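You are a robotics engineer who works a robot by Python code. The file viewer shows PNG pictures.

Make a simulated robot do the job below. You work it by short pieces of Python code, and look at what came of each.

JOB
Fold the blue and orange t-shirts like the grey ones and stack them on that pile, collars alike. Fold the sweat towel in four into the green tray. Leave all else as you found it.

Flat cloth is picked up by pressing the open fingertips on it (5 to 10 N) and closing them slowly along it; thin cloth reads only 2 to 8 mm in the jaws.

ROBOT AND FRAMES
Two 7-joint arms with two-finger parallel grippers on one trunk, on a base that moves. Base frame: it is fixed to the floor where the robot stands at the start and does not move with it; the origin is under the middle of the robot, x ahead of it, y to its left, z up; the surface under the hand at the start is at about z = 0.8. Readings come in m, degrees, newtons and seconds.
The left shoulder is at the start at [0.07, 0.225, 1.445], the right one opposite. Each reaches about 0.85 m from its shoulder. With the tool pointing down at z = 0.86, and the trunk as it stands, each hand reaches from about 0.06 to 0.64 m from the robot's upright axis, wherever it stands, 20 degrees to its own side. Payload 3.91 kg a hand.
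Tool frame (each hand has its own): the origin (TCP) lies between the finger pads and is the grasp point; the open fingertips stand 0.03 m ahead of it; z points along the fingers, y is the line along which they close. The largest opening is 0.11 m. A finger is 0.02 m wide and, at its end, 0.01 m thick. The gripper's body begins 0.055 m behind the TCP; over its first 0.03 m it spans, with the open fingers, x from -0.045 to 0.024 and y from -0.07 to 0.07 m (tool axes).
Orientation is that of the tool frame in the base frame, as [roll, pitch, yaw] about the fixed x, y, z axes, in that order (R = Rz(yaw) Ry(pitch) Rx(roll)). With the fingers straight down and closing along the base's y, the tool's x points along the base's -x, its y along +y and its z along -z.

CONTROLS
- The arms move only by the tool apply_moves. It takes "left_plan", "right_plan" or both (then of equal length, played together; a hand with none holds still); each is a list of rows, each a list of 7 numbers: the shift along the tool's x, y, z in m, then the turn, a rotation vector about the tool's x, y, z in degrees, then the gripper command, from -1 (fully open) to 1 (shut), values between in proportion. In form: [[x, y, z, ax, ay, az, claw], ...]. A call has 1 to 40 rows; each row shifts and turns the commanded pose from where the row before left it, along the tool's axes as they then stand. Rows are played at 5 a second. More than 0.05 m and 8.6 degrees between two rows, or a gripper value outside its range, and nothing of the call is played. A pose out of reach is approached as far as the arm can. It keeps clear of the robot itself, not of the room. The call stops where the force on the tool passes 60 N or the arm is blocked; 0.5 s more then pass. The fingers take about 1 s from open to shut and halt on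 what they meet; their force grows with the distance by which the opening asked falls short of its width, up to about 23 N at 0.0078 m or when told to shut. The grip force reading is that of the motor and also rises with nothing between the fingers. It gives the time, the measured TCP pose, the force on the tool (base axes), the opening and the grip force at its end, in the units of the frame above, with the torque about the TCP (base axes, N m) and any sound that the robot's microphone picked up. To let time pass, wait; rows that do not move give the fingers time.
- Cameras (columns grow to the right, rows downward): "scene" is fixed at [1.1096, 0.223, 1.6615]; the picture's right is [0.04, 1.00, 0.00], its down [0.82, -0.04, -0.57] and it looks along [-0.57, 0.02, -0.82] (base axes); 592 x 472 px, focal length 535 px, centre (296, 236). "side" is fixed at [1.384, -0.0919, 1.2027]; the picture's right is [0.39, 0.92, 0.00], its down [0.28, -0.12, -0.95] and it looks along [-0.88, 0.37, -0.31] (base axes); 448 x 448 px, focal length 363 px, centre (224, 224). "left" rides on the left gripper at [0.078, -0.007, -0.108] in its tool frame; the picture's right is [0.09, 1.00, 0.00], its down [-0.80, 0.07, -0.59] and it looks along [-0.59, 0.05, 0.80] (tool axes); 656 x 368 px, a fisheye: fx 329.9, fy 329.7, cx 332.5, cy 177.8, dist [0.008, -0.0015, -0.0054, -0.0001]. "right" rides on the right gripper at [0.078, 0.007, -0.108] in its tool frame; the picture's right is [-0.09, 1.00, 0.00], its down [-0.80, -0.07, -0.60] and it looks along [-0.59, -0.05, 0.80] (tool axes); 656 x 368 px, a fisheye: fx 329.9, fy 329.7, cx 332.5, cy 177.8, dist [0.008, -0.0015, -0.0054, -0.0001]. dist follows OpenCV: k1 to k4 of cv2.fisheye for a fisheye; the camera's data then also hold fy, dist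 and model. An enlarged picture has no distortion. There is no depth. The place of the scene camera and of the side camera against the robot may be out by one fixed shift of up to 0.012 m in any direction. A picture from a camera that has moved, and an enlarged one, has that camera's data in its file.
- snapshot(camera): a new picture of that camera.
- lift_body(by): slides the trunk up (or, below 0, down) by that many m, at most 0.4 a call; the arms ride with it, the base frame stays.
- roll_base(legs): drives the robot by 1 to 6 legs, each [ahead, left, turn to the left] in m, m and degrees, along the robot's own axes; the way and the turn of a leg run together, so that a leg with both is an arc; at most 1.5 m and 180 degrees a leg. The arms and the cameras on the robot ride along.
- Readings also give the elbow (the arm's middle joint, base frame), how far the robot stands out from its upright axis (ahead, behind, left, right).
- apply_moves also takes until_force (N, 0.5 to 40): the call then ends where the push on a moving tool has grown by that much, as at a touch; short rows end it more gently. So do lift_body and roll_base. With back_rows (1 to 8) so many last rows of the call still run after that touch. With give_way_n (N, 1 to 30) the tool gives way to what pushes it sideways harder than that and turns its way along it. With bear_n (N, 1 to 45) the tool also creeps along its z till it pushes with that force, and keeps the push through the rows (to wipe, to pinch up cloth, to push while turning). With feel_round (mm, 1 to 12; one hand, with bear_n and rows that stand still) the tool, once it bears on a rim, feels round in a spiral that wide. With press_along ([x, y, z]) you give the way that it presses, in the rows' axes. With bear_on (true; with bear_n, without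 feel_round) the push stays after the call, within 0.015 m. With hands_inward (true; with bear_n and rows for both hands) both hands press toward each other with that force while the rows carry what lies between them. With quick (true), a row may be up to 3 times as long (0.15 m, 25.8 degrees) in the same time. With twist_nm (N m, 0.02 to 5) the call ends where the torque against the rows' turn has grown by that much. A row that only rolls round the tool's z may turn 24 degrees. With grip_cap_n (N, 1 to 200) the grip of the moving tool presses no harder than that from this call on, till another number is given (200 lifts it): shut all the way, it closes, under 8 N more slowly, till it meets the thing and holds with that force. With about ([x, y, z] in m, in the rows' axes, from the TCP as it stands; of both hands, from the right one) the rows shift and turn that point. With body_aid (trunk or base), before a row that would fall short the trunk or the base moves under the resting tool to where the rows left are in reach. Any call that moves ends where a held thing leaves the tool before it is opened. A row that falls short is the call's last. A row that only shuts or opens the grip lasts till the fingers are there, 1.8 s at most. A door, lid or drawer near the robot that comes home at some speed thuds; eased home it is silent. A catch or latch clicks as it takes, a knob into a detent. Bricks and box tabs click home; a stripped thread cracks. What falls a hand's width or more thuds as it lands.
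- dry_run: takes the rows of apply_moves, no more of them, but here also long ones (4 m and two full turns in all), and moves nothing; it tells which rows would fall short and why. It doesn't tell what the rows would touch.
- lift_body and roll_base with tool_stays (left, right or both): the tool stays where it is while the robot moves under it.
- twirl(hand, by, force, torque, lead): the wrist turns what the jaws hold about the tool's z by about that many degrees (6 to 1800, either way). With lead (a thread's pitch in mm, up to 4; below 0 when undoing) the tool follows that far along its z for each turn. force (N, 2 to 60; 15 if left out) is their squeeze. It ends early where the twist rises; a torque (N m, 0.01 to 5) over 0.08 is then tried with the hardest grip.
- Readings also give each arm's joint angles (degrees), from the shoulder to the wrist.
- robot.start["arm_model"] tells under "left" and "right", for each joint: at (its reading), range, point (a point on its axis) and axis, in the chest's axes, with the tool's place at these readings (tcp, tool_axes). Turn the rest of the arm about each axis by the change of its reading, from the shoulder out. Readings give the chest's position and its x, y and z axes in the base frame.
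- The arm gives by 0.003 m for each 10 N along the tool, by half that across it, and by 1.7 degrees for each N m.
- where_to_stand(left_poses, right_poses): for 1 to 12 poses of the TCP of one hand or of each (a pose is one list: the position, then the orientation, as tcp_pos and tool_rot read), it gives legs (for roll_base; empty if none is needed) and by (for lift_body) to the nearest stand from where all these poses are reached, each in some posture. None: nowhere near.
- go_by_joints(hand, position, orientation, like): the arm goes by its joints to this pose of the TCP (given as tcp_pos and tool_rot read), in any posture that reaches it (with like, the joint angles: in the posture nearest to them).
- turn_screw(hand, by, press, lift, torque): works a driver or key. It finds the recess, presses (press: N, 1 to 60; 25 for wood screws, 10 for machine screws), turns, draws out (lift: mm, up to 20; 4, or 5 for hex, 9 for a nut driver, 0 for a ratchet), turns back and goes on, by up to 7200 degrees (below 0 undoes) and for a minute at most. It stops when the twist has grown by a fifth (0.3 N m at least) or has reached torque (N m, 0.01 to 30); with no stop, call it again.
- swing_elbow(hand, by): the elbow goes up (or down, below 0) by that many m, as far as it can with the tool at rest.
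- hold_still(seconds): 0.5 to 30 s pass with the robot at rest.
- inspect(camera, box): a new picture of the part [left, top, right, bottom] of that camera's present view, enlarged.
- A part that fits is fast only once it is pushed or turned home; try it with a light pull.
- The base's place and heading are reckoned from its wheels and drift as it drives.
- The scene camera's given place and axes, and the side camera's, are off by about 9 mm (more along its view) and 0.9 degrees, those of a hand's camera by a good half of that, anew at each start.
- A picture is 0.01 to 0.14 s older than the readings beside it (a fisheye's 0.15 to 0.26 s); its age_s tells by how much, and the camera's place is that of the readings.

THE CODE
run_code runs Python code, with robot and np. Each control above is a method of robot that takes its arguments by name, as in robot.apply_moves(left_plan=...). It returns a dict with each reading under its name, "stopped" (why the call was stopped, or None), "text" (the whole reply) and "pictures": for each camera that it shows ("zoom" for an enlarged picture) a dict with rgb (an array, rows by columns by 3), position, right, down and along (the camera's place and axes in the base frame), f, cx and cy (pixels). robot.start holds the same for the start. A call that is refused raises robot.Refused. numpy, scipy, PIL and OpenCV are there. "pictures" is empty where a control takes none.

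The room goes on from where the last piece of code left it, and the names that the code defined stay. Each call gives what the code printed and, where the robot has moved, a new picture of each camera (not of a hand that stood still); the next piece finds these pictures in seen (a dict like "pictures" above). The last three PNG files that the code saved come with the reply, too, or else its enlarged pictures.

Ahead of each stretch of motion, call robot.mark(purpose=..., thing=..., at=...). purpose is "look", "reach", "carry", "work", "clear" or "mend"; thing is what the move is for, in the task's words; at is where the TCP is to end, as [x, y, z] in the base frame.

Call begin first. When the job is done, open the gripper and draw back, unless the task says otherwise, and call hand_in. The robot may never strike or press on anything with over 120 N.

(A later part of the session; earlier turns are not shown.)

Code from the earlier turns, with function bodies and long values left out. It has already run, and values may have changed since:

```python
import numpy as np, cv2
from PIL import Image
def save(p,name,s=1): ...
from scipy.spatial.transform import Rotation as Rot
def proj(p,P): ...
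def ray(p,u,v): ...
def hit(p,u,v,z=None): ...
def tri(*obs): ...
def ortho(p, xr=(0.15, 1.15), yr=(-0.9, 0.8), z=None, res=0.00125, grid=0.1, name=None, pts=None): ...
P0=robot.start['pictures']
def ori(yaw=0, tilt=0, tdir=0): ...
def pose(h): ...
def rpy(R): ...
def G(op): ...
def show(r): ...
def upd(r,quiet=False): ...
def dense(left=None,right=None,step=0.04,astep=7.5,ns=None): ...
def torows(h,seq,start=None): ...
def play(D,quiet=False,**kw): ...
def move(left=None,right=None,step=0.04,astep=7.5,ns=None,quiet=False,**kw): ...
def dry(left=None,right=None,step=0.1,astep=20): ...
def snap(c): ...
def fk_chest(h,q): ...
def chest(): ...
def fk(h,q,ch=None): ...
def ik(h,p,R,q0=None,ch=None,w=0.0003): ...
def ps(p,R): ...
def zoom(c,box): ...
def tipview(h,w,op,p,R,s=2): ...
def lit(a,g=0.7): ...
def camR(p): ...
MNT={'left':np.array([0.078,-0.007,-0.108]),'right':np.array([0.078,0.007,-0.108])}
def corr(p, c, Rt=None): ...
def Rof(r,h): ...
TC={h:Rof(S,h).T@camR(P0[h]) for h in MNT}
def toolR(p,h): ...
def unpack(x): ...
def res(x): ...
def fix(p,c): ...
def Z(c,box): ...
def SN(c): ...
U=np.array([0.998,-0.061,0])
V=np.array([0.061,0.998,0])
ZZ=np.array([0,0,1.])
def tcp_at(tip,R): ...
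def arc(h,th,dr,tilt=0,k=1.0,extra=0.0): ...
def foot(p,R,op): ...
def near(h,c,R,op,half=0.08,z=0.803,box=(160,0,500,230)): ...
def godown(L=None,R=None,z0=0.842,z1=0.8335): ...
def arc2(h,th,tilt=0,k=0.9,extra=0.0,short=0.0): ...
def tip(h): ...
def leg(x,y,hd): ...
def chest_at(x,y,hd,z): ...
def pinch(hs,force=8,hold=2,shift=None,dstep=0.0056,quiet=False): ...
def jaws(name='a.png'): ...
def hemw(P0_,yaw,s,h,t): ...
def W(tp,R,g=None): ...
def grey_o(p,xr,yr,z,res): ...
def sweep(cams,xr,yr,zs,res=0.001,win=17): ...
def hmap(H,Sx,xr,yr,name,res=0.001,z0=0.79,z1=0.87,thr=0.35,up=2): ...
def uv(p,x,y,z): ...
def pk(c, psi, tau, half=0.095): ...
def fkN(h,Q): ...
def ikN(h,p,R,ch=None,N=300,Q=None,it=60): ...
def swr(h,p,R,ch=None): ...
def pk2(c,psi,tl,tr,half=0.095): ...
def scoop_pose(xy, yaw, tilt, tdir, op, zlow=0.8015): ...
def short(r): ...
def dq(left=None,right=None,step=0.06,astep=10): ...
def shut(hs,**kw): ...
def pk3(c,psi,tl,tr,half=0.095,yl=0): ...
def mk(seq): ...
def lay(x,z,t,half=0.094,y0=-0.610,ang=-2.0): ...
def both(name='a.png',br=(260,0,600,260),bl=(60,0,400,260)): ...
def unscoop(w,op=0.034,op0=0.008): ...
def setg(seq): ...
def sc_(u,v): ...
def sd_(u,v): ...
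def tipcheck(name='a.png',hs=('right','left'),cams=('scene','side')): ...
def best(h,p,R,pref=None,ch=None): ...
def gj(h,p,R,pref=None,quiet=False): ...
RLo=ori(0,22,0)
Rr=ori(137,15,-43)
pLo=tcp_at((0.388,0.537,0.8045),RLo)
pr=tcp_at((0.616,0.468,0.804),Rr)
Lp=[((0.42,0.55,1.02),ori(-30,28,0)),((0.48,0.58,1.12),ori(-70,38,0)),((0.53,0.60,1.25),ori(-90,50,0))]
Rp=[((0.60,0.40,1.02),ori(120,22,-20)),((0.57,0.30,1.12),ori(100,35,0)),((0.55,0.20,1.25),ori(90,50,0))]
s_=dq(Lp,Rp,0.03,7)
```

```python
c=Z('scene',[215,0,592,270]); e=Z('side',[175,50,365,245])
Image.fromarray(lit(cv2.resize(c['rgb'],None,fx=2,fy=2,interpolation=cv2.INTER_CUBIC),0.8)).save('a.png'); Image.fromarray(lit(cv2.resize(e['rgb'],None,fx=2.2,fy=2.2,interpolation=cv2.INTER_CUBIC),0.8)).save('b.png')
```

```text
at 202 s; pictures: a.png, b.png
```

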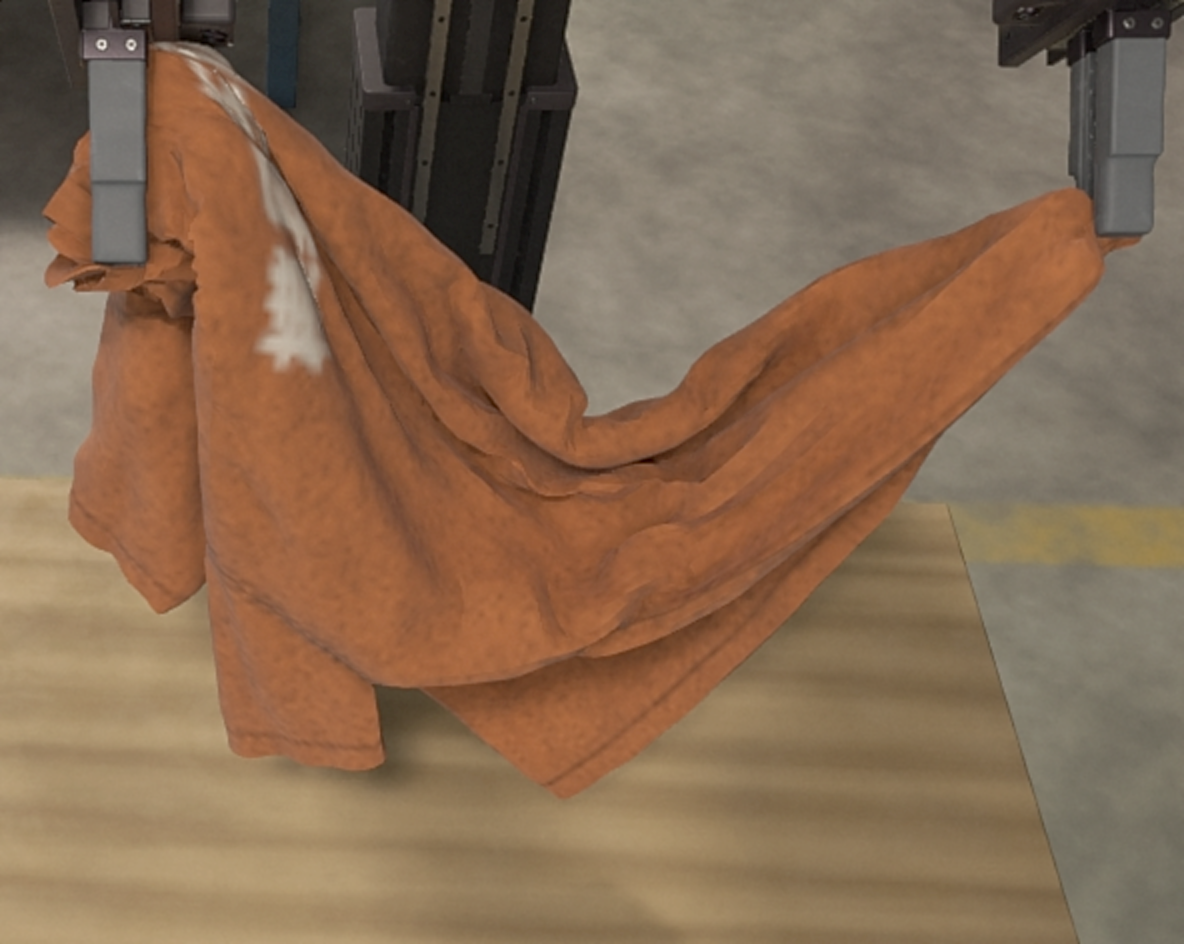

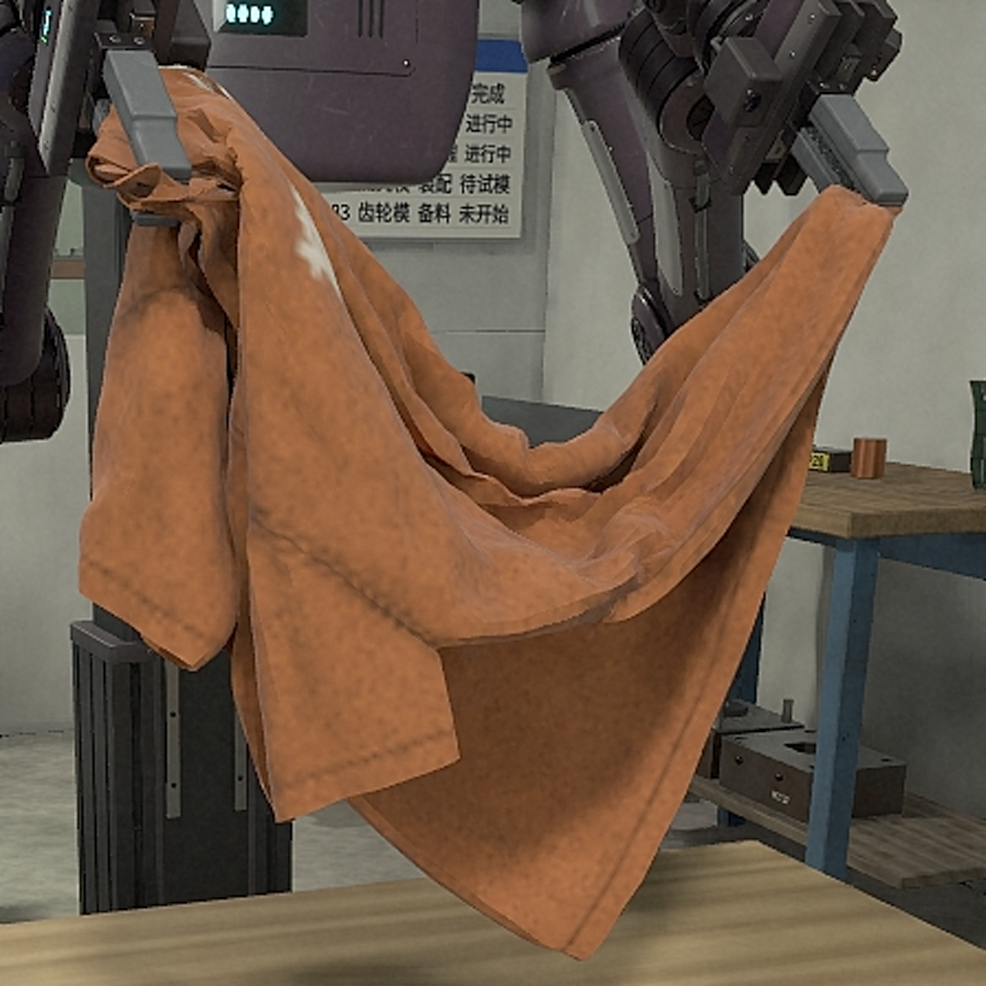

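```python
print(tri((c,565/2,797/2),(e,582/2.2,960/2.2)), tri((c,383/2,760/2),(e,460/2.2,758/2.2)))
robot.mark(purpose='work',thing='lay out the free hem corner of the orange t-shirt',at=[0.70,-0.15,0.95])
r=upd(robot.roll_base(legs=[leg(0.0,0.10,0)]),True)
Lp=[((0.47,0.265,1.23),ori(-90,48,0)),((0.54,0.29,1.15),ori(-90,45,0)),((0.63,0.33,1.05),ori(-90,45,0))]
Rp=[((0.49,-0.135,1.23),ori(90,48,0)),((0.56,-0.15,1.15),ori(90,45,0)),((0.66,-0.19,1.04),ori(90,45,0))]
s_=dq(Lp,Rp,0.02,7); print(s_)
if 'every row' in s_:
    r=move(left=Lp,right=Rp,step=0.02,astep=7)
```

```text
(array([0.5708, 0.4364, 0.8433]), [0.0004268740303482727, 0.0004268740303484224]) (array([0.6417, 0.3142, 0.9871]), [0.0016250622686366542, 0.0016250622686367925])
(16 rows) every row is in reach
t 209.4 stopped: None
  left [0.6304, 0.3307, 1.0495] [135.0, 0.0, 89.9] F [0.0, 0.5, 1.1] op 0.0048 gf 22.7 q [8.0, 2.5, 1.0, 91.7, -3.9, -54.4, -85.8] el [0.133, 0.333, 1.145]
  right [0.6617, -0.1904, 1.0394] [-134.8, -0.2, -89.8] F [0.4, 1.0, -0.6] op 0.0099 gf 19.2 q [15.8, -0.7, 11.0, 80.9, -8.3, -51.3, -94.1] el [0.167, -0.131, 1.156]
  base [-0.0047, 0.0908, -0.5] chest [0.0051, 0.0953, 1.4388]
   left joints allow a turn about the tool's z of: [220.0, -30.0] | right joints allow a turn about the tool's z of: [20.0, -220.0]
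at 210 s; pictures: scene, right, left, side
```

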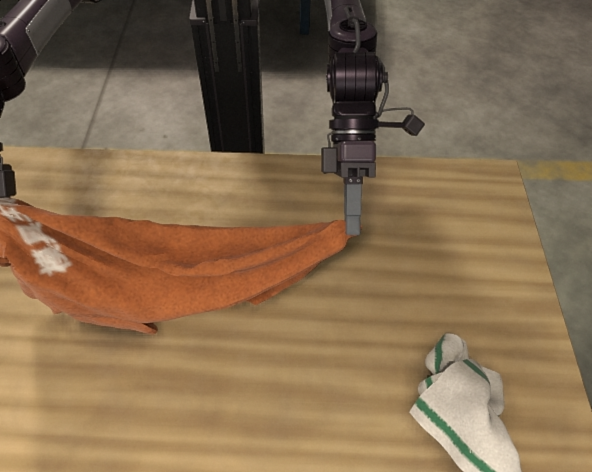

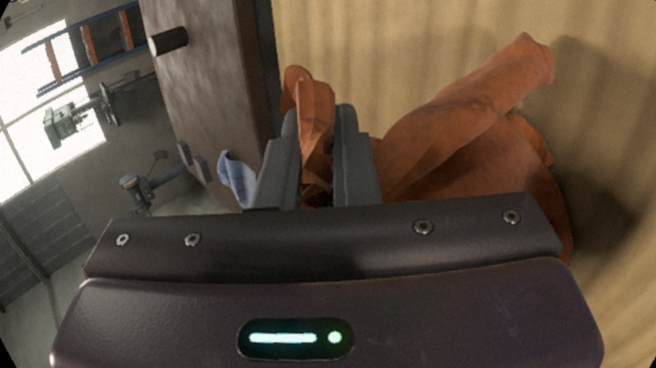

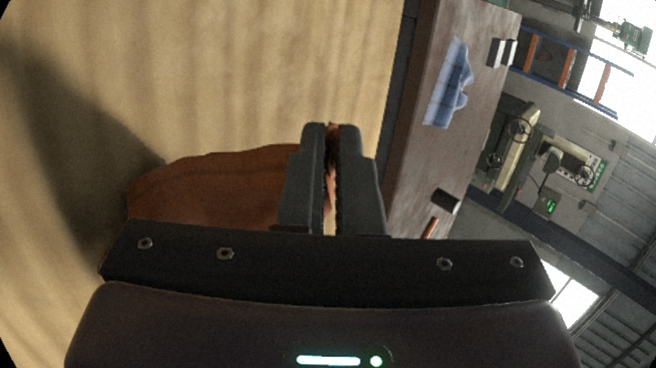

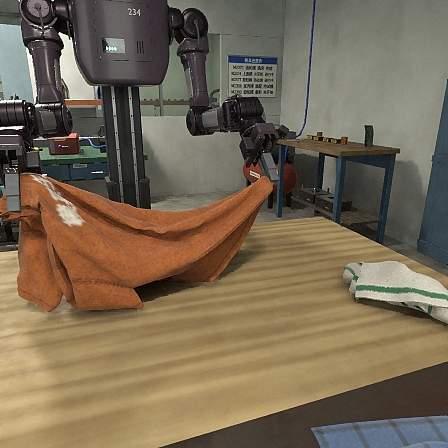

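```python
a,b=both(br=(400,0,656,330),bl=(20,80,280,340))
e=Z('side',[0,150,290,330]); Image.fromarray(lit(cv2.resize(e['rgb'],None,fx=2.2,fy=2.2,interpolation=cv2.INTER_CUBIC)[200:800],0.7)).save('b.png')
```

```text
at 210 s; pictures: a.png, b.png
```

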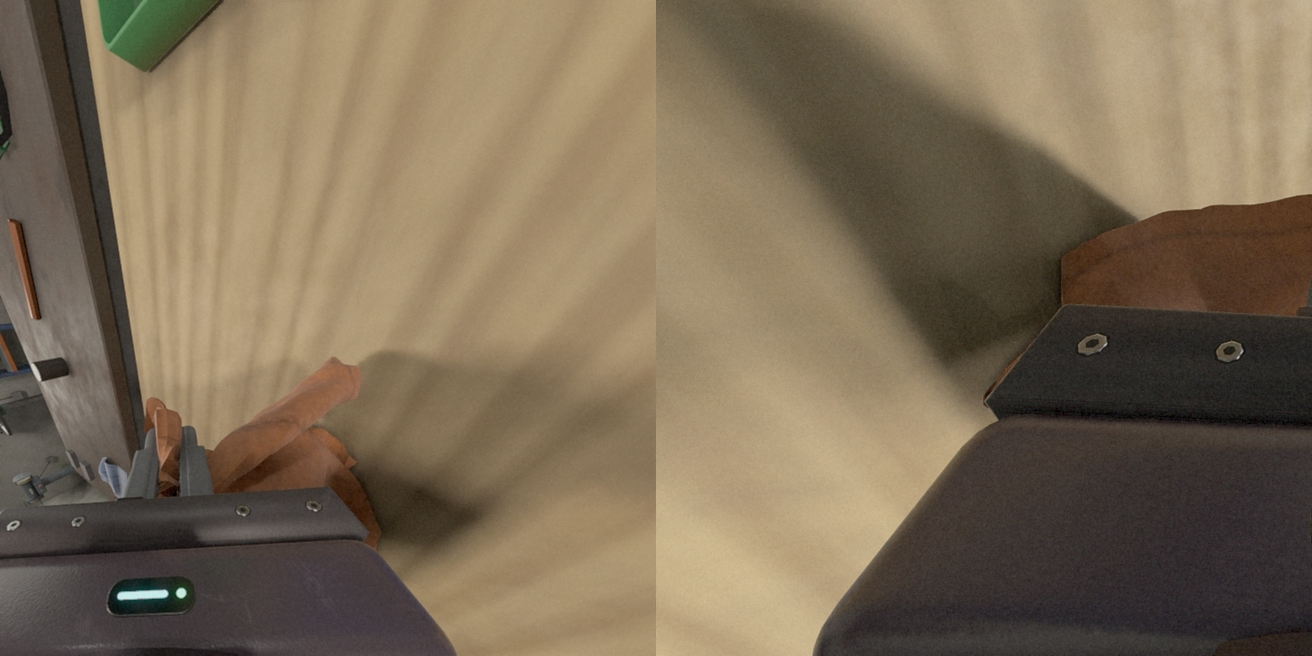

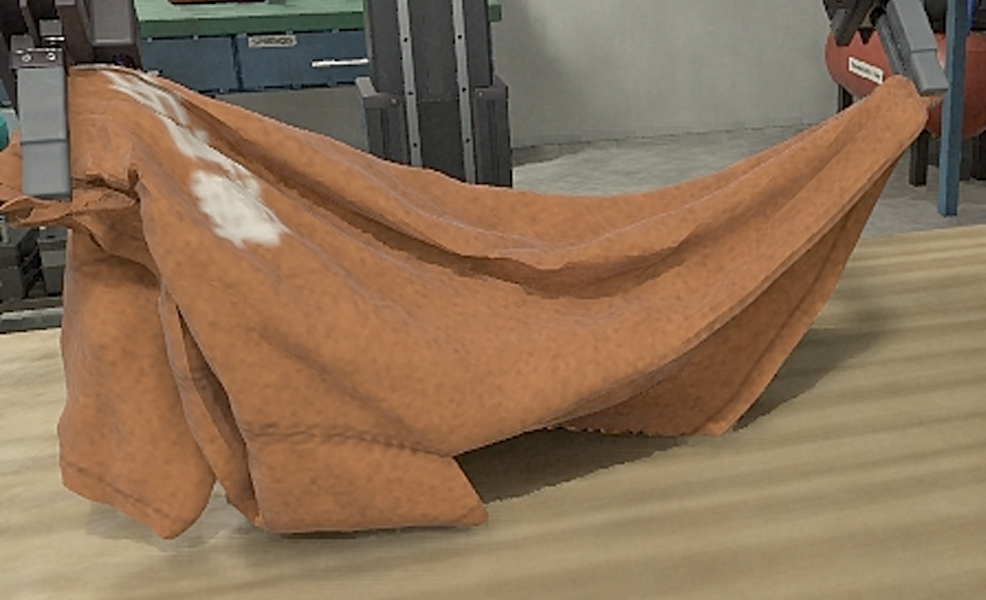

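```python
Lp=[((0.70,0.33,1.0),ori(-90,48,0))]; Rp=[((0.73,-0.20,0.99),ori(90,48,0))]
r=move(left=Lp,right=Rp,step=0.02,quiet=True)
r=upd(robot.lift_body(by=-0.11))
c=Z('scene',[0,150,420,420]); Image.fromarray(lit(cv2.resize(c['rgb'],None,fx=2,fy=2,interpolation=cv2.INTER_CUBIC),0.8)).save('a.png')
```

```text
t 213.9 stopped: None
  left [0.6992, 0.3301, 0.8912] [132.2, 0.1, 90.1] F [0.7, 0.9, 2.9] op 0.0048 gf 23.0 q [20.5, 2.0, 0.3, 67.2, -1.9, -39.6, -87.6] el [0.195, 0.329, 1.055]
  right [0.7285, -0.1998, 0.8812] [-132.4, 0.4, -90.1] F [1.4, 0.6, 1.6] op 0.0099 gf 18.9 q [30.3, 1.6, 11.7, 52.1, -6.9, -35.1, -96.7] el [0.235, -0.144, 1.08]
  base [-0.0047, 0.0908, -0.5] chest [0.0047, 0.0952, 1.3291]
at 214 s; pictures: scene, right, left, side, a.png
```

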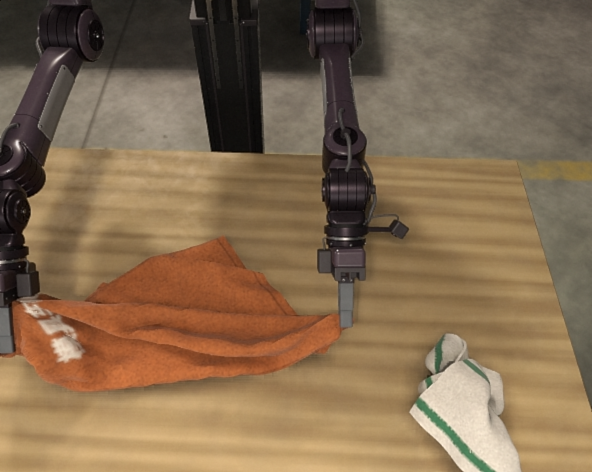

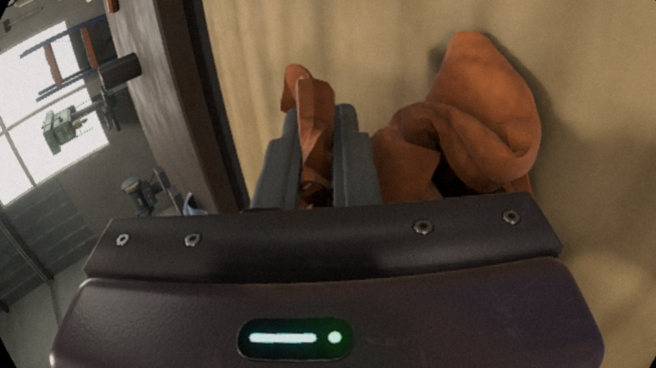

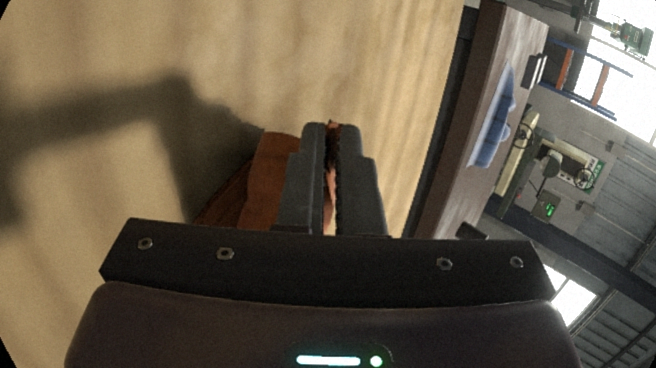

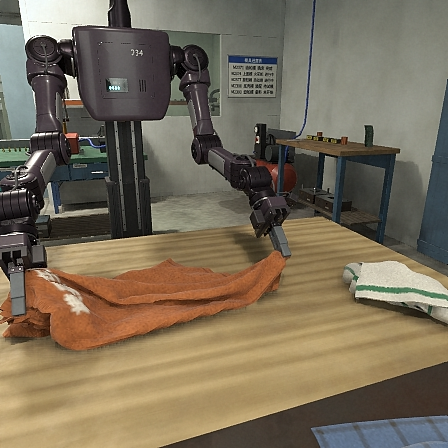

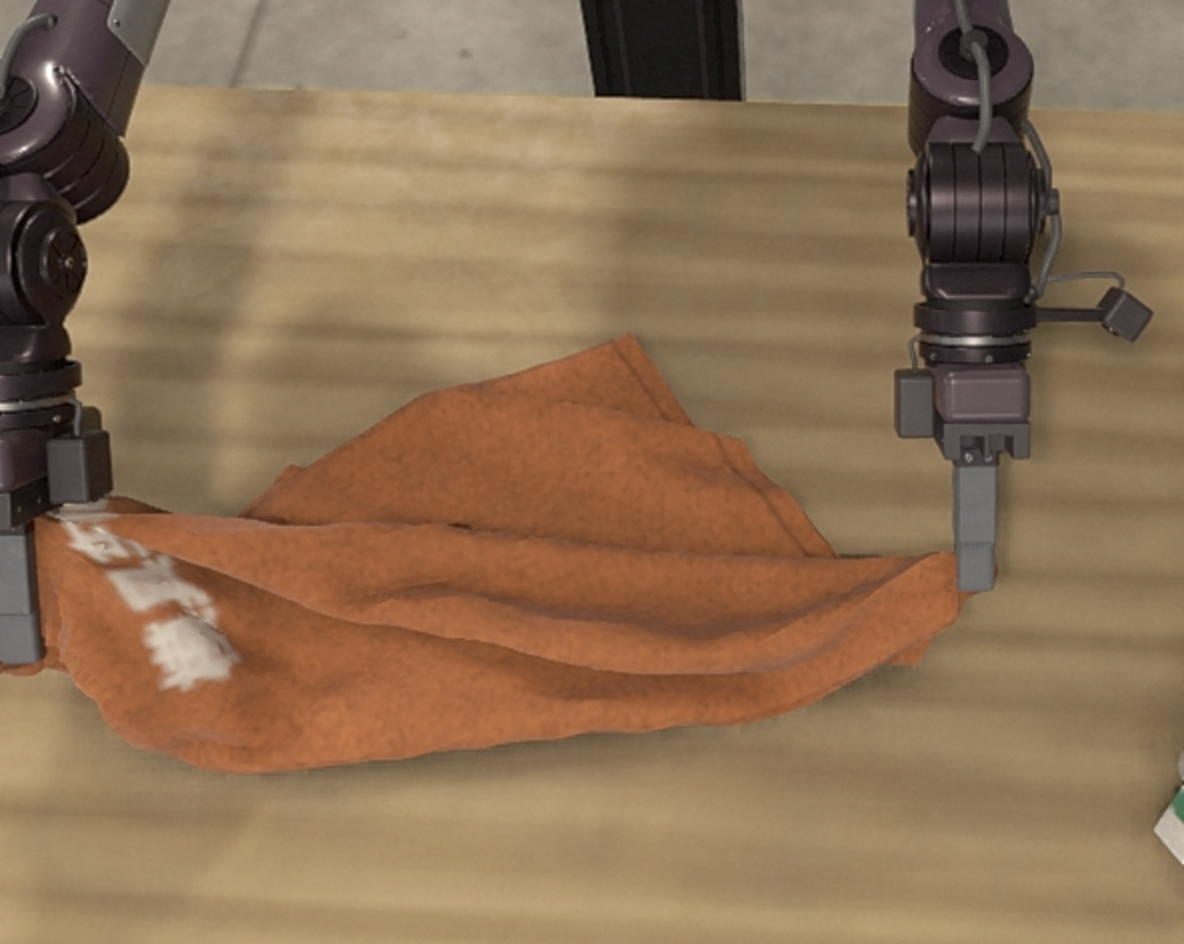

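```python
cn=hit(c,630/2,333/2,0.803); hm=hit(c,695/2,425/2,0.803); sm=hit(c,470/2,385/2,0.803)
dh=(hm-cn)/np.linalg.norm(hm-cn); ds=(sm-cn)/np.linalg.norm(sm-cn); yaw=np.degrees(np.arctan2(dh[1],dh[0])); print(cn,dh,ds,yaw)
nh=np.array([dh[1],-dh[0],0])
gp=cn+dh*0.018+nh*(0.010+0.0225); print(gp)
robot.mark(purpose='reach',thing='free hem corner of orange t-shirt',at=[float(gp[0]),float(gp[1]),0.834])
pr,Rr=pose('right')
Rp=[(pr+[0,0,0.004],Rr,G(0.06)),(pr+[-0.03,-0.03,0.05],Rr),(pr+[-0.10,0.02,0.11],ori(80,30,0),G(0.05)),((gp[0]+0.01,gp[1]-0.08,0.95),ori(yaw+15,10,0),G(0.045)),((gp[0],gp[1],0.88),ori(yaw))]
s_=dq(None,Rp+[((gp[0],gp[1],0.833),)],0.03,7); print(s_)
if 'every row' in s_:
    r=move(right=Rp,step=0.03,astep=7,ns=[4,0,0,0,0])
    Image.fromarray(lit(near('right',(gp[0],gp[1],0.83),ori(yaw),0.045,half=0.09))).save('a.png')
```

```text
[0.493  0.1148 0.803 ] [0.854  0.5202 0.    ] [ 0.356  -0.9345  0.    ] 31.346202819995675
[0.5253 0.0964 0.803 ]
(22 rows) right hand would fall short: row 19, 20, 21, 22 (row 19: the arm would meet the robot's body; short by 0.011 m and 2.0 degrees; another posture of the arm reaches the last pose; with body_aid the robot looks for a place from which the rows are in reach)
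at 214 s; pictures: scene, side
```

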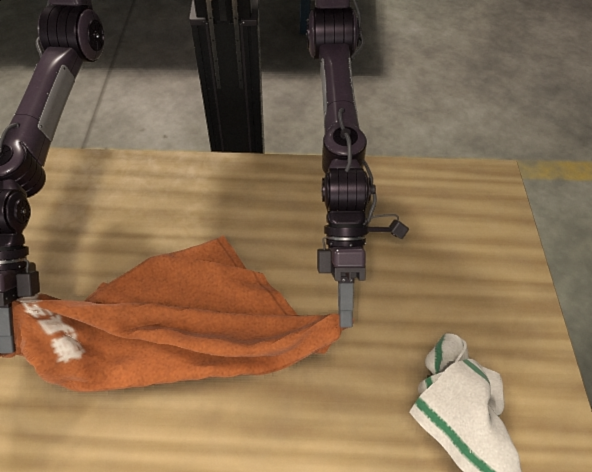

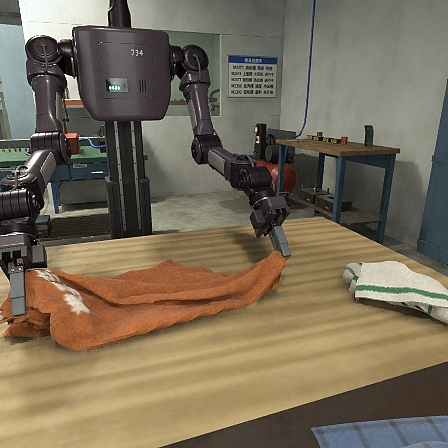

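```python
okk=None
for yw,t in[(50,0),(45,8),(31,12),(60,8)]:
    Rg=ori(yw,t,yw); pg=tcp_at((gp[0],gp[1],0.803),Rg)
    Rp=[(pr+[0,0,0.004],Rr,G(0.06)),(pr+[-0.03,-0.03,0.05],Rr),(pr+[-0.10,0.02,0.10],ori(80,30,0),G(0.05)),(pg+[0.01,-0.08,0.10],ori(yw+12,16,20),G(0.045)),(pg+[0,0,0.045],Rg)]
    s_=dq(None,Rp+[(pg,)],0.03,7); print(yw,t,s_[:150])
    if 'every row' in s_: okk=1; break
if okk:
    r=move(right=Rp,step=0.03,astep=7,ns=[4,0,0,0,0])
    Image.fromarray(lit(near('right',(gp[0],gp[1],0.83),ori(yw),0.045,half=0.09))).save('a.png')
```

```text
50 0 (22 rows) every row is in reach
t 231.3 stopped: None
  left [0.6991, 0.3314, 0.8904] [132.2, 0.1, 90.1] F [0.0, 0.7, 2.0] op 0.0048 gf 22.4 q [20.5, 2.1, 0.3, 67.1, -2.0, -39.6, -87.6] el [0.195, 0.329, 1.055]
  right [0.5259, 0.0969, 0.875] [-179.7, 0.0, -130.0] F [1.6, 0.8, -0.6] op 0.0445 gf 0.1 q [28.8, -10.6, -17.6, 60.5, -49.2, -91.0, 19.1] el [0.226, -0.071, 1.081]
  base [-0.0047, 0.0908, -0.5] chest [0.0045, 0.0962, 1.3287]
   right joints allow a turn about the tool's z of: [0.0, -290.0]
at 231 s; pictures: scene, right, side, a.png
```

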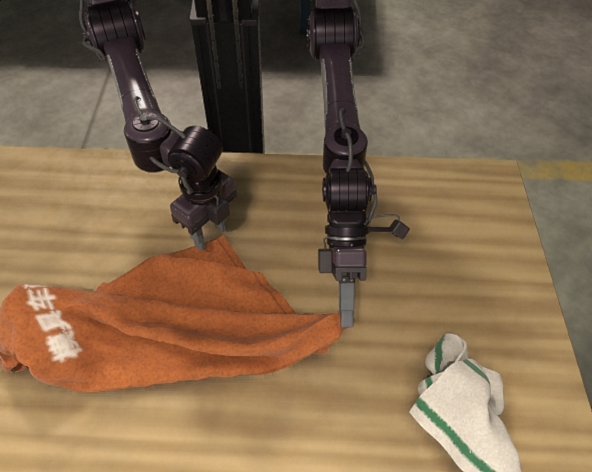

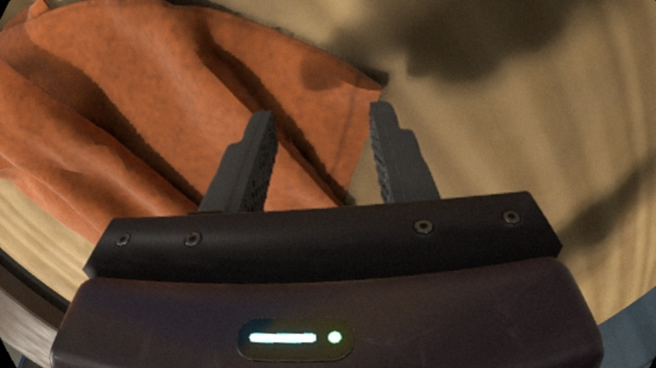

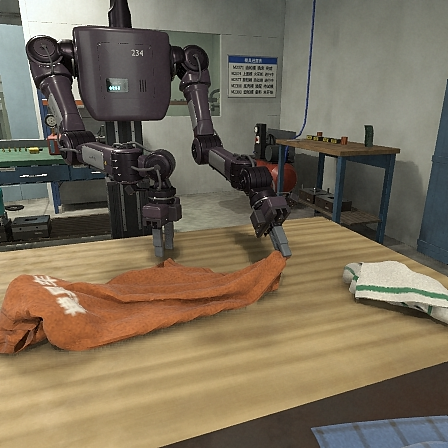

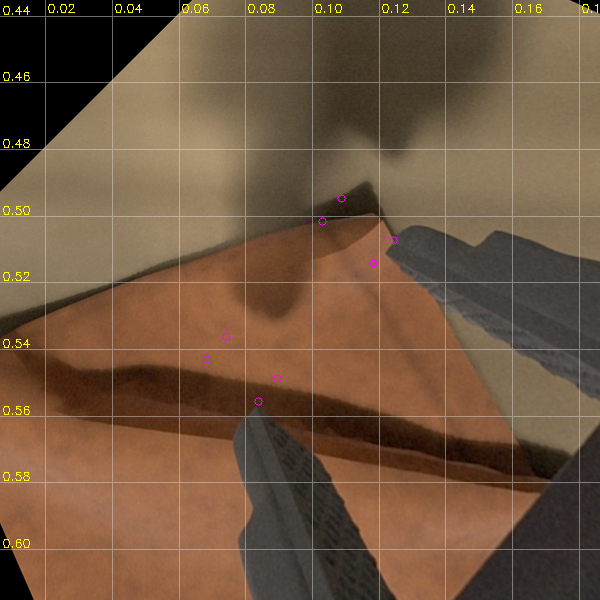

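```python
Rg=ori(50); r=move(right=[((0.531,0.099,0.846),Rg),((0.531,0.099,0.8338),)],step=[0.015,0.0045],quiet=True)
robot.mark(purpose='work',thing='pinch hem corner of orange t-shirt',at=[0.545,0.085,0.832])
r=pinch(['right'],shift={'right':np.array([0.766,-0.643,0])},hold=2)
pr,_=pose('right'); r=move(right=[(pr+ZZ*0.002,Rg,1.0),(pr+ZZ*0.04,)],ns=[3,3])
jaws()
```

```text
t 236.7 stopped: None
  left [0.6993, 0.3316, 0.8903] [132.2, 0.1, 90.1] F [0.2, 0.3, 2.3] op 0.0048 gf 22.8 q [20.7, 2.0, 0.3, 66.9, -1.9, -39.5, -87.6] el [0.196, 0.329, 1.055]
  right [0.5481, 0.0852, 0.8331] [-179.8, 0.1, -130.1] F [-2.8, 2.7, 8.2] op 0.0038 gf 22.8 q [35.0, -7.5, -23.6, 47.4, -42.8, -79.1, 15.5] el [0.252, -0.085, 1.097]
  base [-0.0047, 0.0908, -0.5] chest [0.0039, 0.0968, 1.3287]
   right joints allow a turn about the tool's z of: [60.0, -280.0]
t 238.3 stopped: None
  left [0.6994, 0.3314, 0.8902] [132.2, 0.1, 90.1] F [-0.3, 0.7, 1.9] op 0.0048 gf 22.7 q [20.5, 2.0, 0.3, 67.1, -2.0, -39.6, -87.6] el [0.195, 0.329, 1.055]
  right [0.5471, 0.084, 0.8703] [179.8, -0.4, -130.1] F [1.1, 0.0, -1.5] op 0.0038 gf 22.9 q [33.2, -9.6, -16.9, 54.2, -48.1, -88.1, 17.0] el [0.245, -0.076, 1.093]
  base [-0.0047, 0.0908, -0.5] chest [0.005, 0.0965, 1.3286]
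   right joints allow a turn about the tool's z of: [40.0, -290.0]
at 238 s; pictures: scene, right, side, a.png
```

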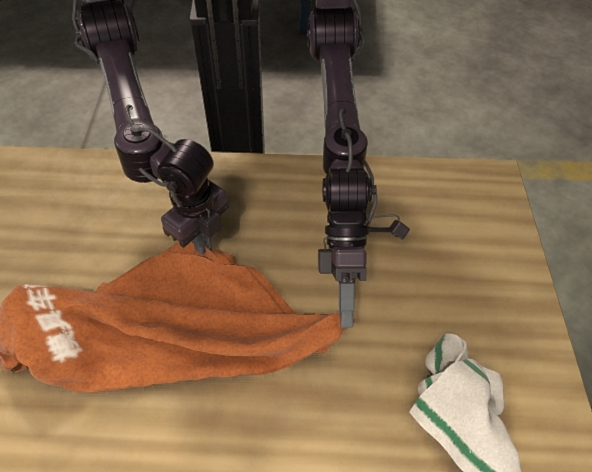

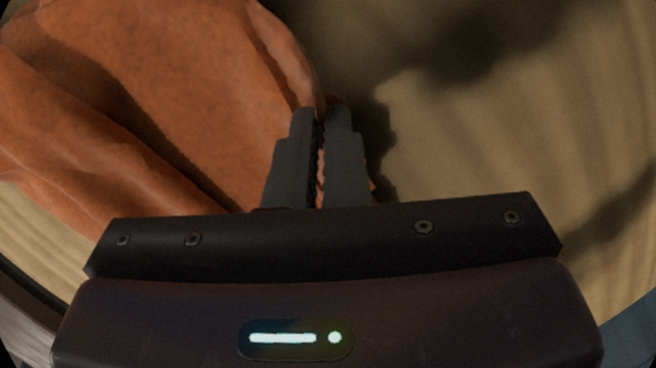

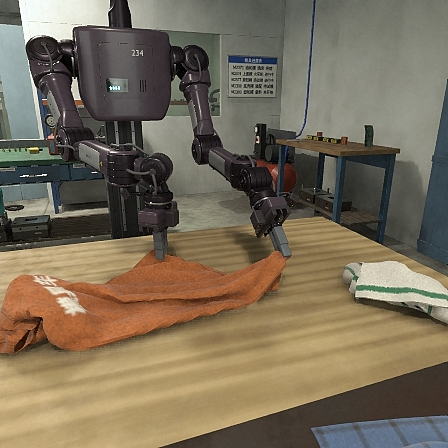

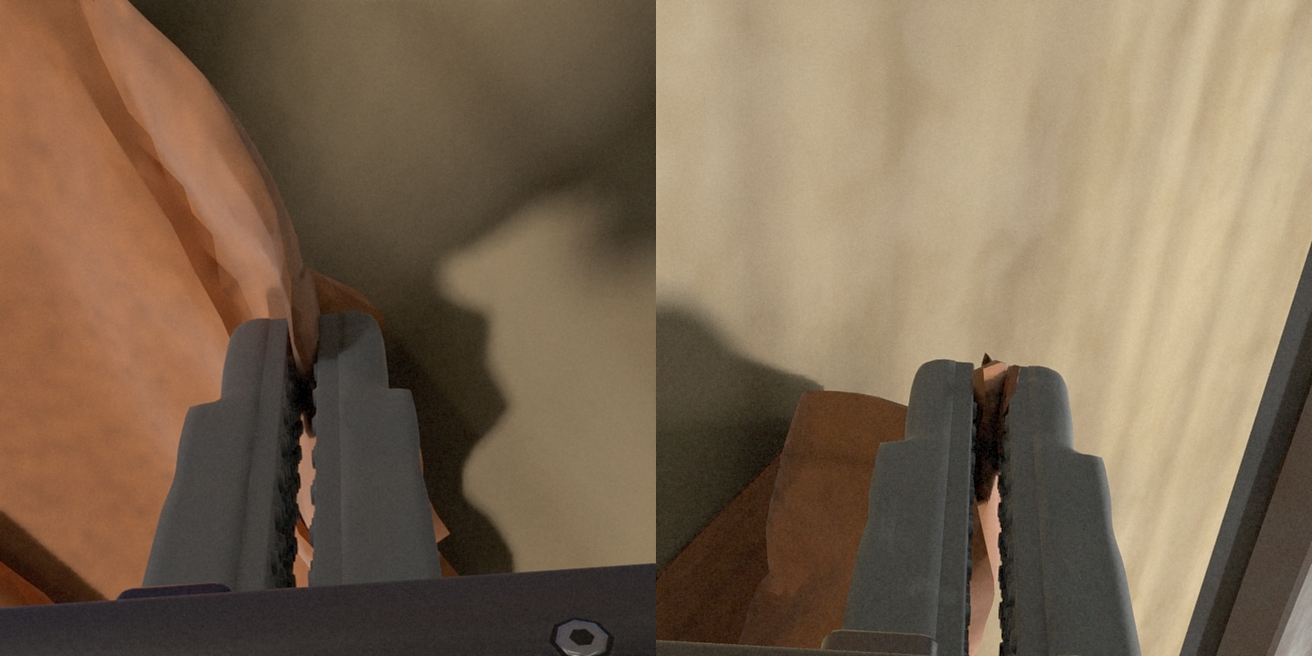

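```python
robot.mark(purpose='work',thing='lift orange t-shirt by its hem to hang flat',at=[0.58,0.305,1.58])
r=upd(robot.lift_body(by=0.115),True)
Lp=[((0.65,0.32,1.10),ori(-90,48,0)),((0.61,0.31,1.25),ori(-90,55,0)),((0.60,0.305,1.42),ori(-90,70,0)),((0.60,0.305,1.57),ori(-90,88,0))]
Rp=[((0.58,-0.02,1.08),ori(72,25,0)),((0.60,-0.10,1.25),ori(90,50,0)),((0.60,-0.125,1.42),ori(90,70,0)),((0.60,-0.125,1.57),ori(90,88,0))]
s_=dq(Lp,Rp,0.035,7); print(s_)
if 'every row' in s_:
    r=move(left=Lp,right=Rp,step=0.035,astep=7)
    e=Z('side',[0,0,300,300]); Image.fromarray(lit(cv2.resize(e['rgb'],None,fx=2,fy=2,interpolation=cv2.INTER_CUBIC),0.8)).save('b.png')
```

```text
(21 rows) every row is in reach
t 245.3 stopped: None
  left [0.5964, 0.3019, 1.5703] [91.7, -0.1, 90.0] F [-0.2, -3.6, 1.5] op 0.0046 gf 22.8 q [42.8, 4.5, -5.0, 122.7, 4.1, -76.8, -87.4] el [0.289, 0.34, 1.237]
  right [0.5978, -0.1275, 1.5699] [-91.6, 0.3, -89.6] F [0.6, 3.7, -1.3] op 0.0038 gf 22.7 q [54.5, 29.5, -6.4, 118.1, -61.0, -65.9, -7.9] el [0.291, -0.278, 1.307]
  base [-0.0047, 0.0908, -0.5] chest [0.0053, 0.0945, 1.4427]
   left joints allow a turn about the tool's z of: [200.0, -120.0] | right joints allow a turn about the tool's z of: [250.0, -200.0]
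at 246 s; pictures: scene, right, left, side, b.png
```

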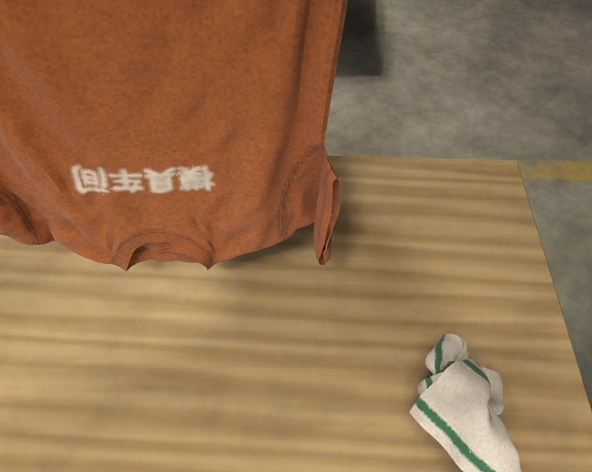

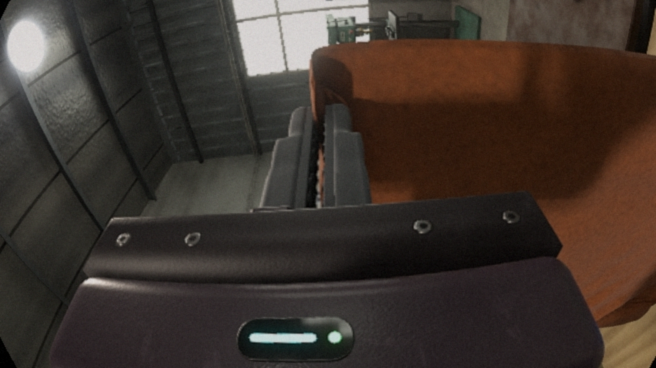

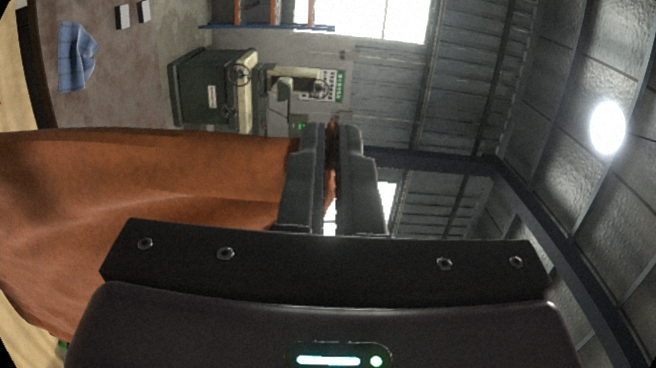

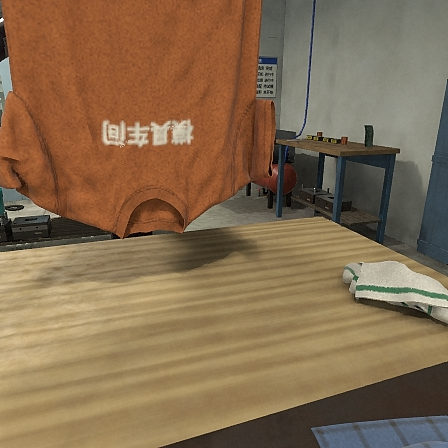

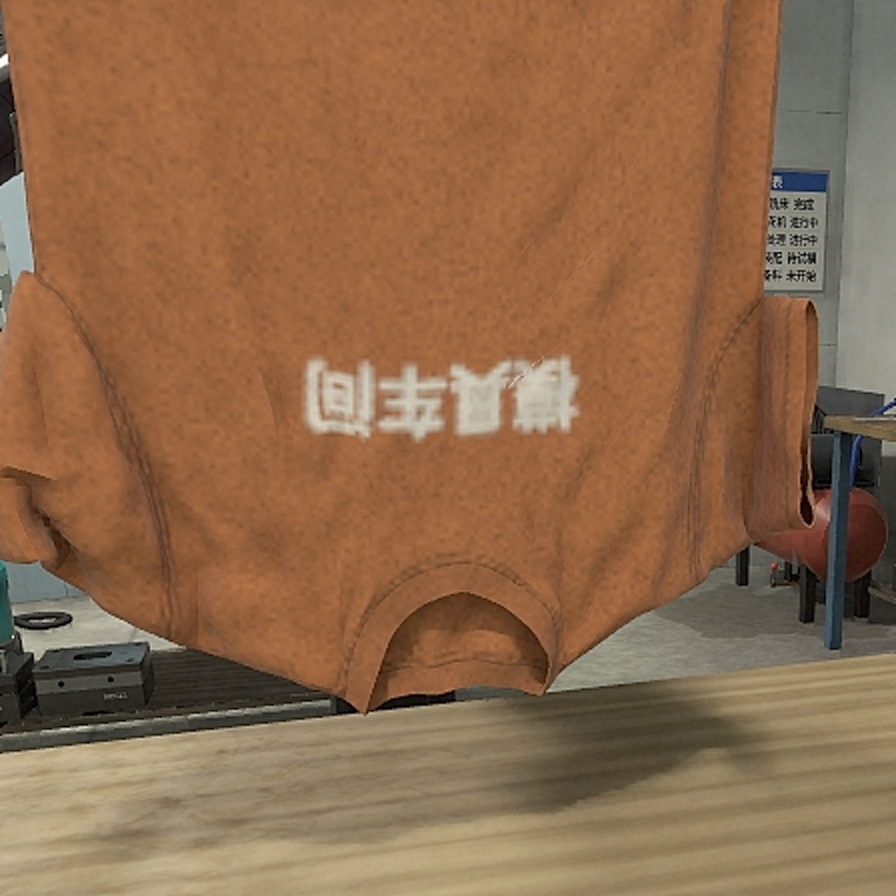

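```python
sc=SN('scene'); sd=SN('side')
for n,(p1,p2) in {'collarR':((127.5,270),(122,238.5)),'collarL':((209,268.5),(182.5,232.5)),'slvL tip':((324,265),(270.5,176)),'slvL low':((337,178),(271,100)),'armpitL':((325,143),(255,100))}.items():
    print(n,tri((sc,*p1),(sd,*p2)))
a,b=both(br=(520,150,656,368),bl=(0,150,140,368))
c=Z('scene',[0,120,400,300]); Image.fromarray(lit(cv2.resize(c['rgb'],None,fx=2,fy=2,interpolation=cv2.INTER_CUBIC)[150:750],0.8)).save('b.png')
```

```text
collarR (array([ 0.6543, -0.0151,  0.9422]), [0.0003173413034059206, 0.0003173413034058798])
collarL (array([0.652 , 0.1122, 0.9368]), [0.00032634721397465575, 0.0003263472139746584])
slvL tip (array([0.7274, 0.2829, 1.0606]), [0.0006500865729517002, 0.000650086572951552])
slvL low (array([0.7048, 0.2906, 1.2086]), [0.000978726278682694, 0.0009787262786828282])
armpitL (array([0.6512, 0.2815, 1.2095]), [0.00023533856926914834, 0.00023533856926905938])
at 249 s; pictures: a.png, b.png
```

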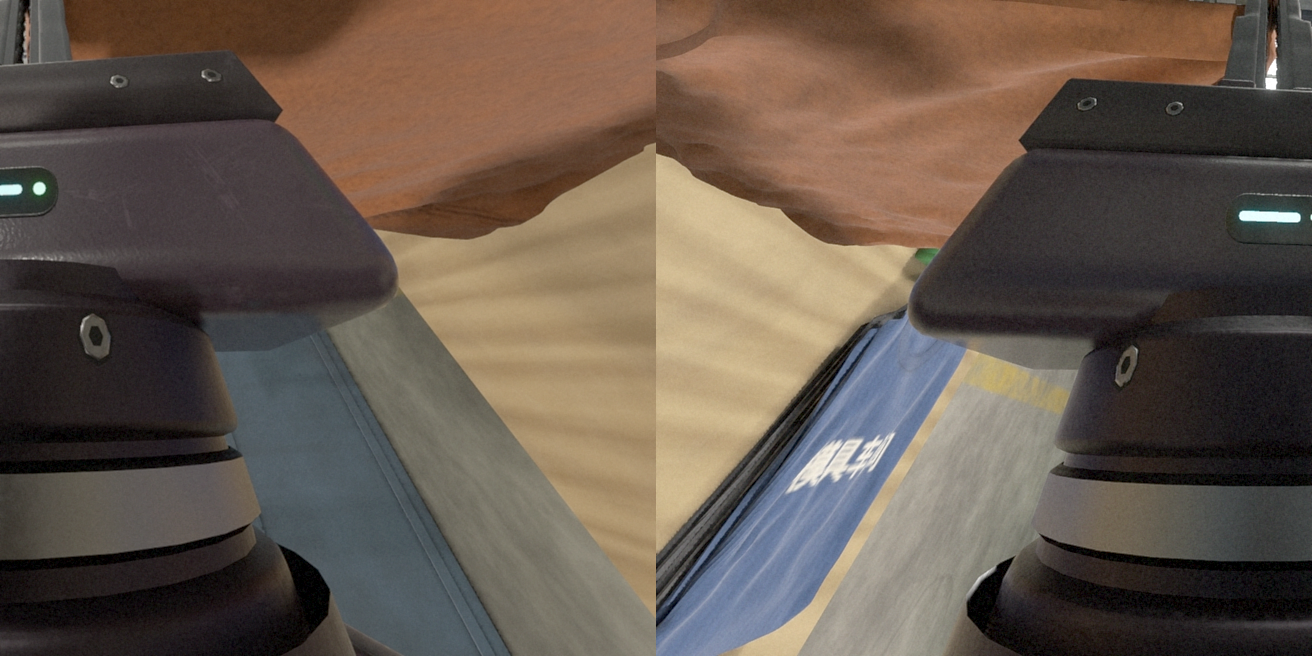

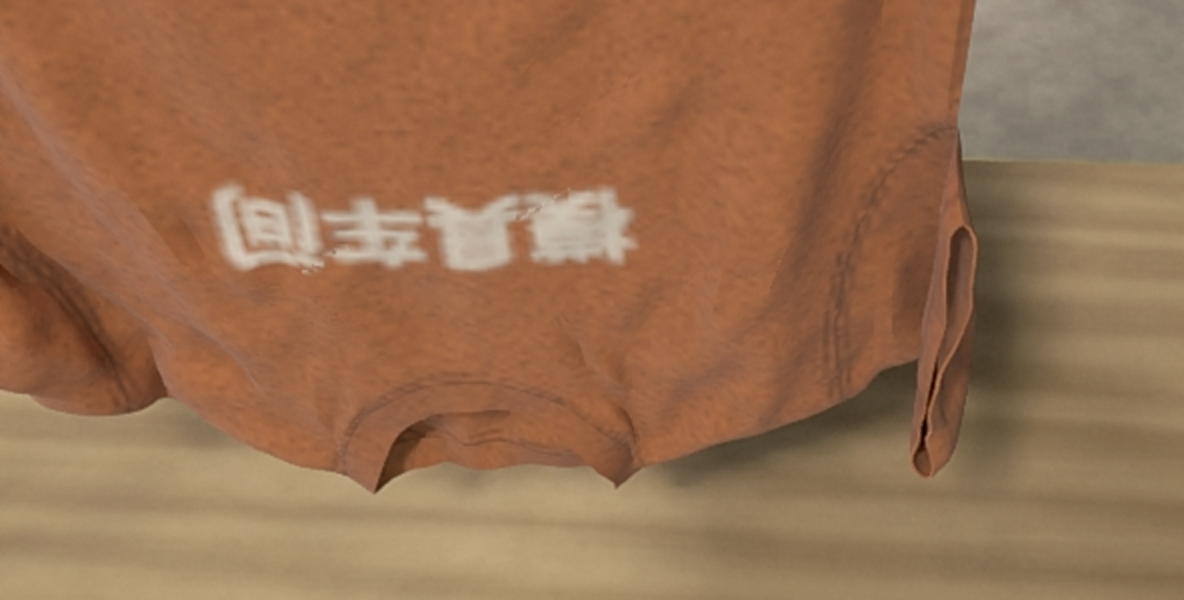

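```python
def cam_at(h,p,rot):
    R=Rot.from_euler('xyz',rot,degrees=True).as_matrix(); C=R@TC[h]; q=dict(P0[h]); q.update(position=np.array(p)+R@MNT[h],right=C[:,0],down=C[:,1],along=C[:,2]); return fix(q,h)
q=cam_at('left',[0.2825,-0.5165,0.8745],[126.5,-2.3,86.4]); print('leg foot',hit(q,76,162,0.0),'base edge',hit(q,26,185,0.25))
q=cam_at('left',[0.3007,-0.4796,1.0886],[167.9,-0.6,84.9]); print('base outline',[hit(q,u,v,0.25)[:2]-[-0.1245,-0.6333] for u,v in[(218,70),(205,110),(170,142),(120,146),(80,112),(62,50),(215,30)]])
def laypose(yh,z,xc,hd,tl,dl,tr,dr_,half=0.21,lag=0.0):
    c=np.array([xc+0.061*yh,yh,z]); Rl=ori(dl-90,tl,dl); Rr=ori(dr_+90,tr,dr_)
    return (tcp_at(c+U*half,Rl),Rl),(tcp_at(c-U*half+V*lag,Rr),Rr)
for hd,bx,dy in[(-45,0.02,0.36),(-40,0.0,0.30),(-50,0.03,0.42)]:
    print(hd,bx,dy)
    for z,zc,tl,dl,tr,dr_,ex in[(1.47,1.44,80,-50,75,-35,0),(1.30,1.44,65,-55,55,-45,0.12),(1.15,1.44,55,-50,45,-45,0.0),(1.0,1.3,55,-50,40,-45,0.0),(0.83,1.2,45,-50,25,-60,0.05)]:
        ch=chest_at(bx,dy+ex,hd,zc); L_,R_=laypose(0,z,0.51,hd,tl,dl,tr,dr_); print('  ',z,'L',swr('left',*L_,ch),'R',swr('right',*R_,ch))
```

```text
leg foot [ 0.2596 -0.8549  0.    ] base edge [ 0.1202 -0.7269  0.25  ]
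base outline [array([ 0.2648, -0.0374]), array([ 0.2041, -0.158 ]), array([ 0.0649, -0.2494]), array([-0.1174, -0.2327]), array([-0.2239, -0.0839]), array([-0.2229,  0.1297]), array([0.2722, 0.0822])]
-45 0.02 0.36
   1.47 L [-28,135] R -
   1.3 L [-29,143] R [0,61] [108,154]
   1.15 L [-12,136] R [15,79] [128,173]
   1.0 L [-12,136] R [6,70] [119,143]
   0.83 L [-146,-138] [-40,145] R [0,48] [103,131] [151,155]
-40 0.0 0.3
   1.47 L [-29,136] R -
   1.3 L [-28,141] R [11,85] [131,171]
   1.15 L [-13,134] R [22,92] [141,163]
   1.0 L [-14,135] R [16,82] [133,167]
   0.83 L [-146,-140] [-41,143] R [-2,56] [112,161]
-50 0.03 0.42
   1.47 L [-29,133] R [52,67] [112,143]
   1.3 L [-36,145] R [-2,29] [79,143]
   1.15 L [-34,-32] [-14,138] R [28,47] [97,155]
   1.0 L [-35,-34] [-9,138] R [12,45] [95,160]
   0.83 L [-147,-121] [-44,148] R [4,32] [91,151]
at 249 s; pictures: none, as the robot has not moved
```

```python
hd=-45
for z,zc,bx,tl,dl,tr,dr_ in[(1.46,1.44,0.0,85,-45,75,-20),(1.25,1.44,0.0,70,-50,55,-35),(1.25,1.44,0.06,70,-50,55,-35),(1.03,1.44,0.06,60,-55,45,-50),(1.03,1.28,0.1,55,-55,45,-50),(0.82,1.28,0.1,40,-60,25,-70)]:
    o=[]
    for dy in(0.2,0.3,0.4,0.5,0.6,0.7):
        ch=chest_at(bx,dy,hd,zc); L_,R_=laypose(0,z,0.51,hd,tl,dl,tr,dr_); o.append('%.1f L%s R%s'%(dy,'ok' if swr('left',*L_,ch)!='-' else '--',swr('right',*R_,ch)))
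    print(z,zc,bx,' | '.join(o))
```

```text
1.46 1.44 0.0 0.2 Lok R- | 0.3 Lok R- | 0.4 Lok R[32,32] [76,81] | 0.5 Lok R[-12,-4] [43,142] | 0.6 L-- R[-31,-28] [24,142] | 0.7 L-- R[-165,-128] [-56,-55] [9,144]
1.25 1.44 0.0 0.2 Lok R- | 0.3 Lok R[21,98] [144,155] | 0.4 Lok R[8,60] [107,165] | 0.5 Lok R[-6,134] | 0.6 L-- R[-6,140] | 0.7 L-- R[-147,-143] [-18,144]
1.25 1.44 0.06 0.2 Lok R- | 0.3 Lok R- | 0.4 Lok R- | 0.5 Lok R[-6,0] [46,141] | 0.6 Lok R[20,146] | 0.7 L-- R[-154,-137] [-24,149]
1.03 1.44 0.06 0.2 Lok R[32,40] | 0.3 Lok R[-24,-8] [43,93] | 0.4 Lok R[-20,146] | 0.5 Lok R[-12,131] | 0.6 L-- R[-10,129] | 0.7 L-- R[-139,-137] [-14,133]
1.03 1.28 0.1 0.2 Lok R- | 0.3 Lok R- | 0.4 Lok R- | 0.5 Lok R[-5,45] [91,138] | 0.6 L-- R[-2,0] [47,145] | 0.7 L-- R[-146,-141] [-18,149]
0.82 1.28 0.1 0.2 Lok R[3,59] | 0.3 Lok R[10,59] [113,151] | 0.4 Lok R[28,37] [91,143] | 0.5 L-- R[-8,139] | 0.6 L-- R[-11,139] | 0.7 L-- R[-142,-130] [-48,-48] [-23,143]
at 249 s; pictures: none, as the robot has not moved
```

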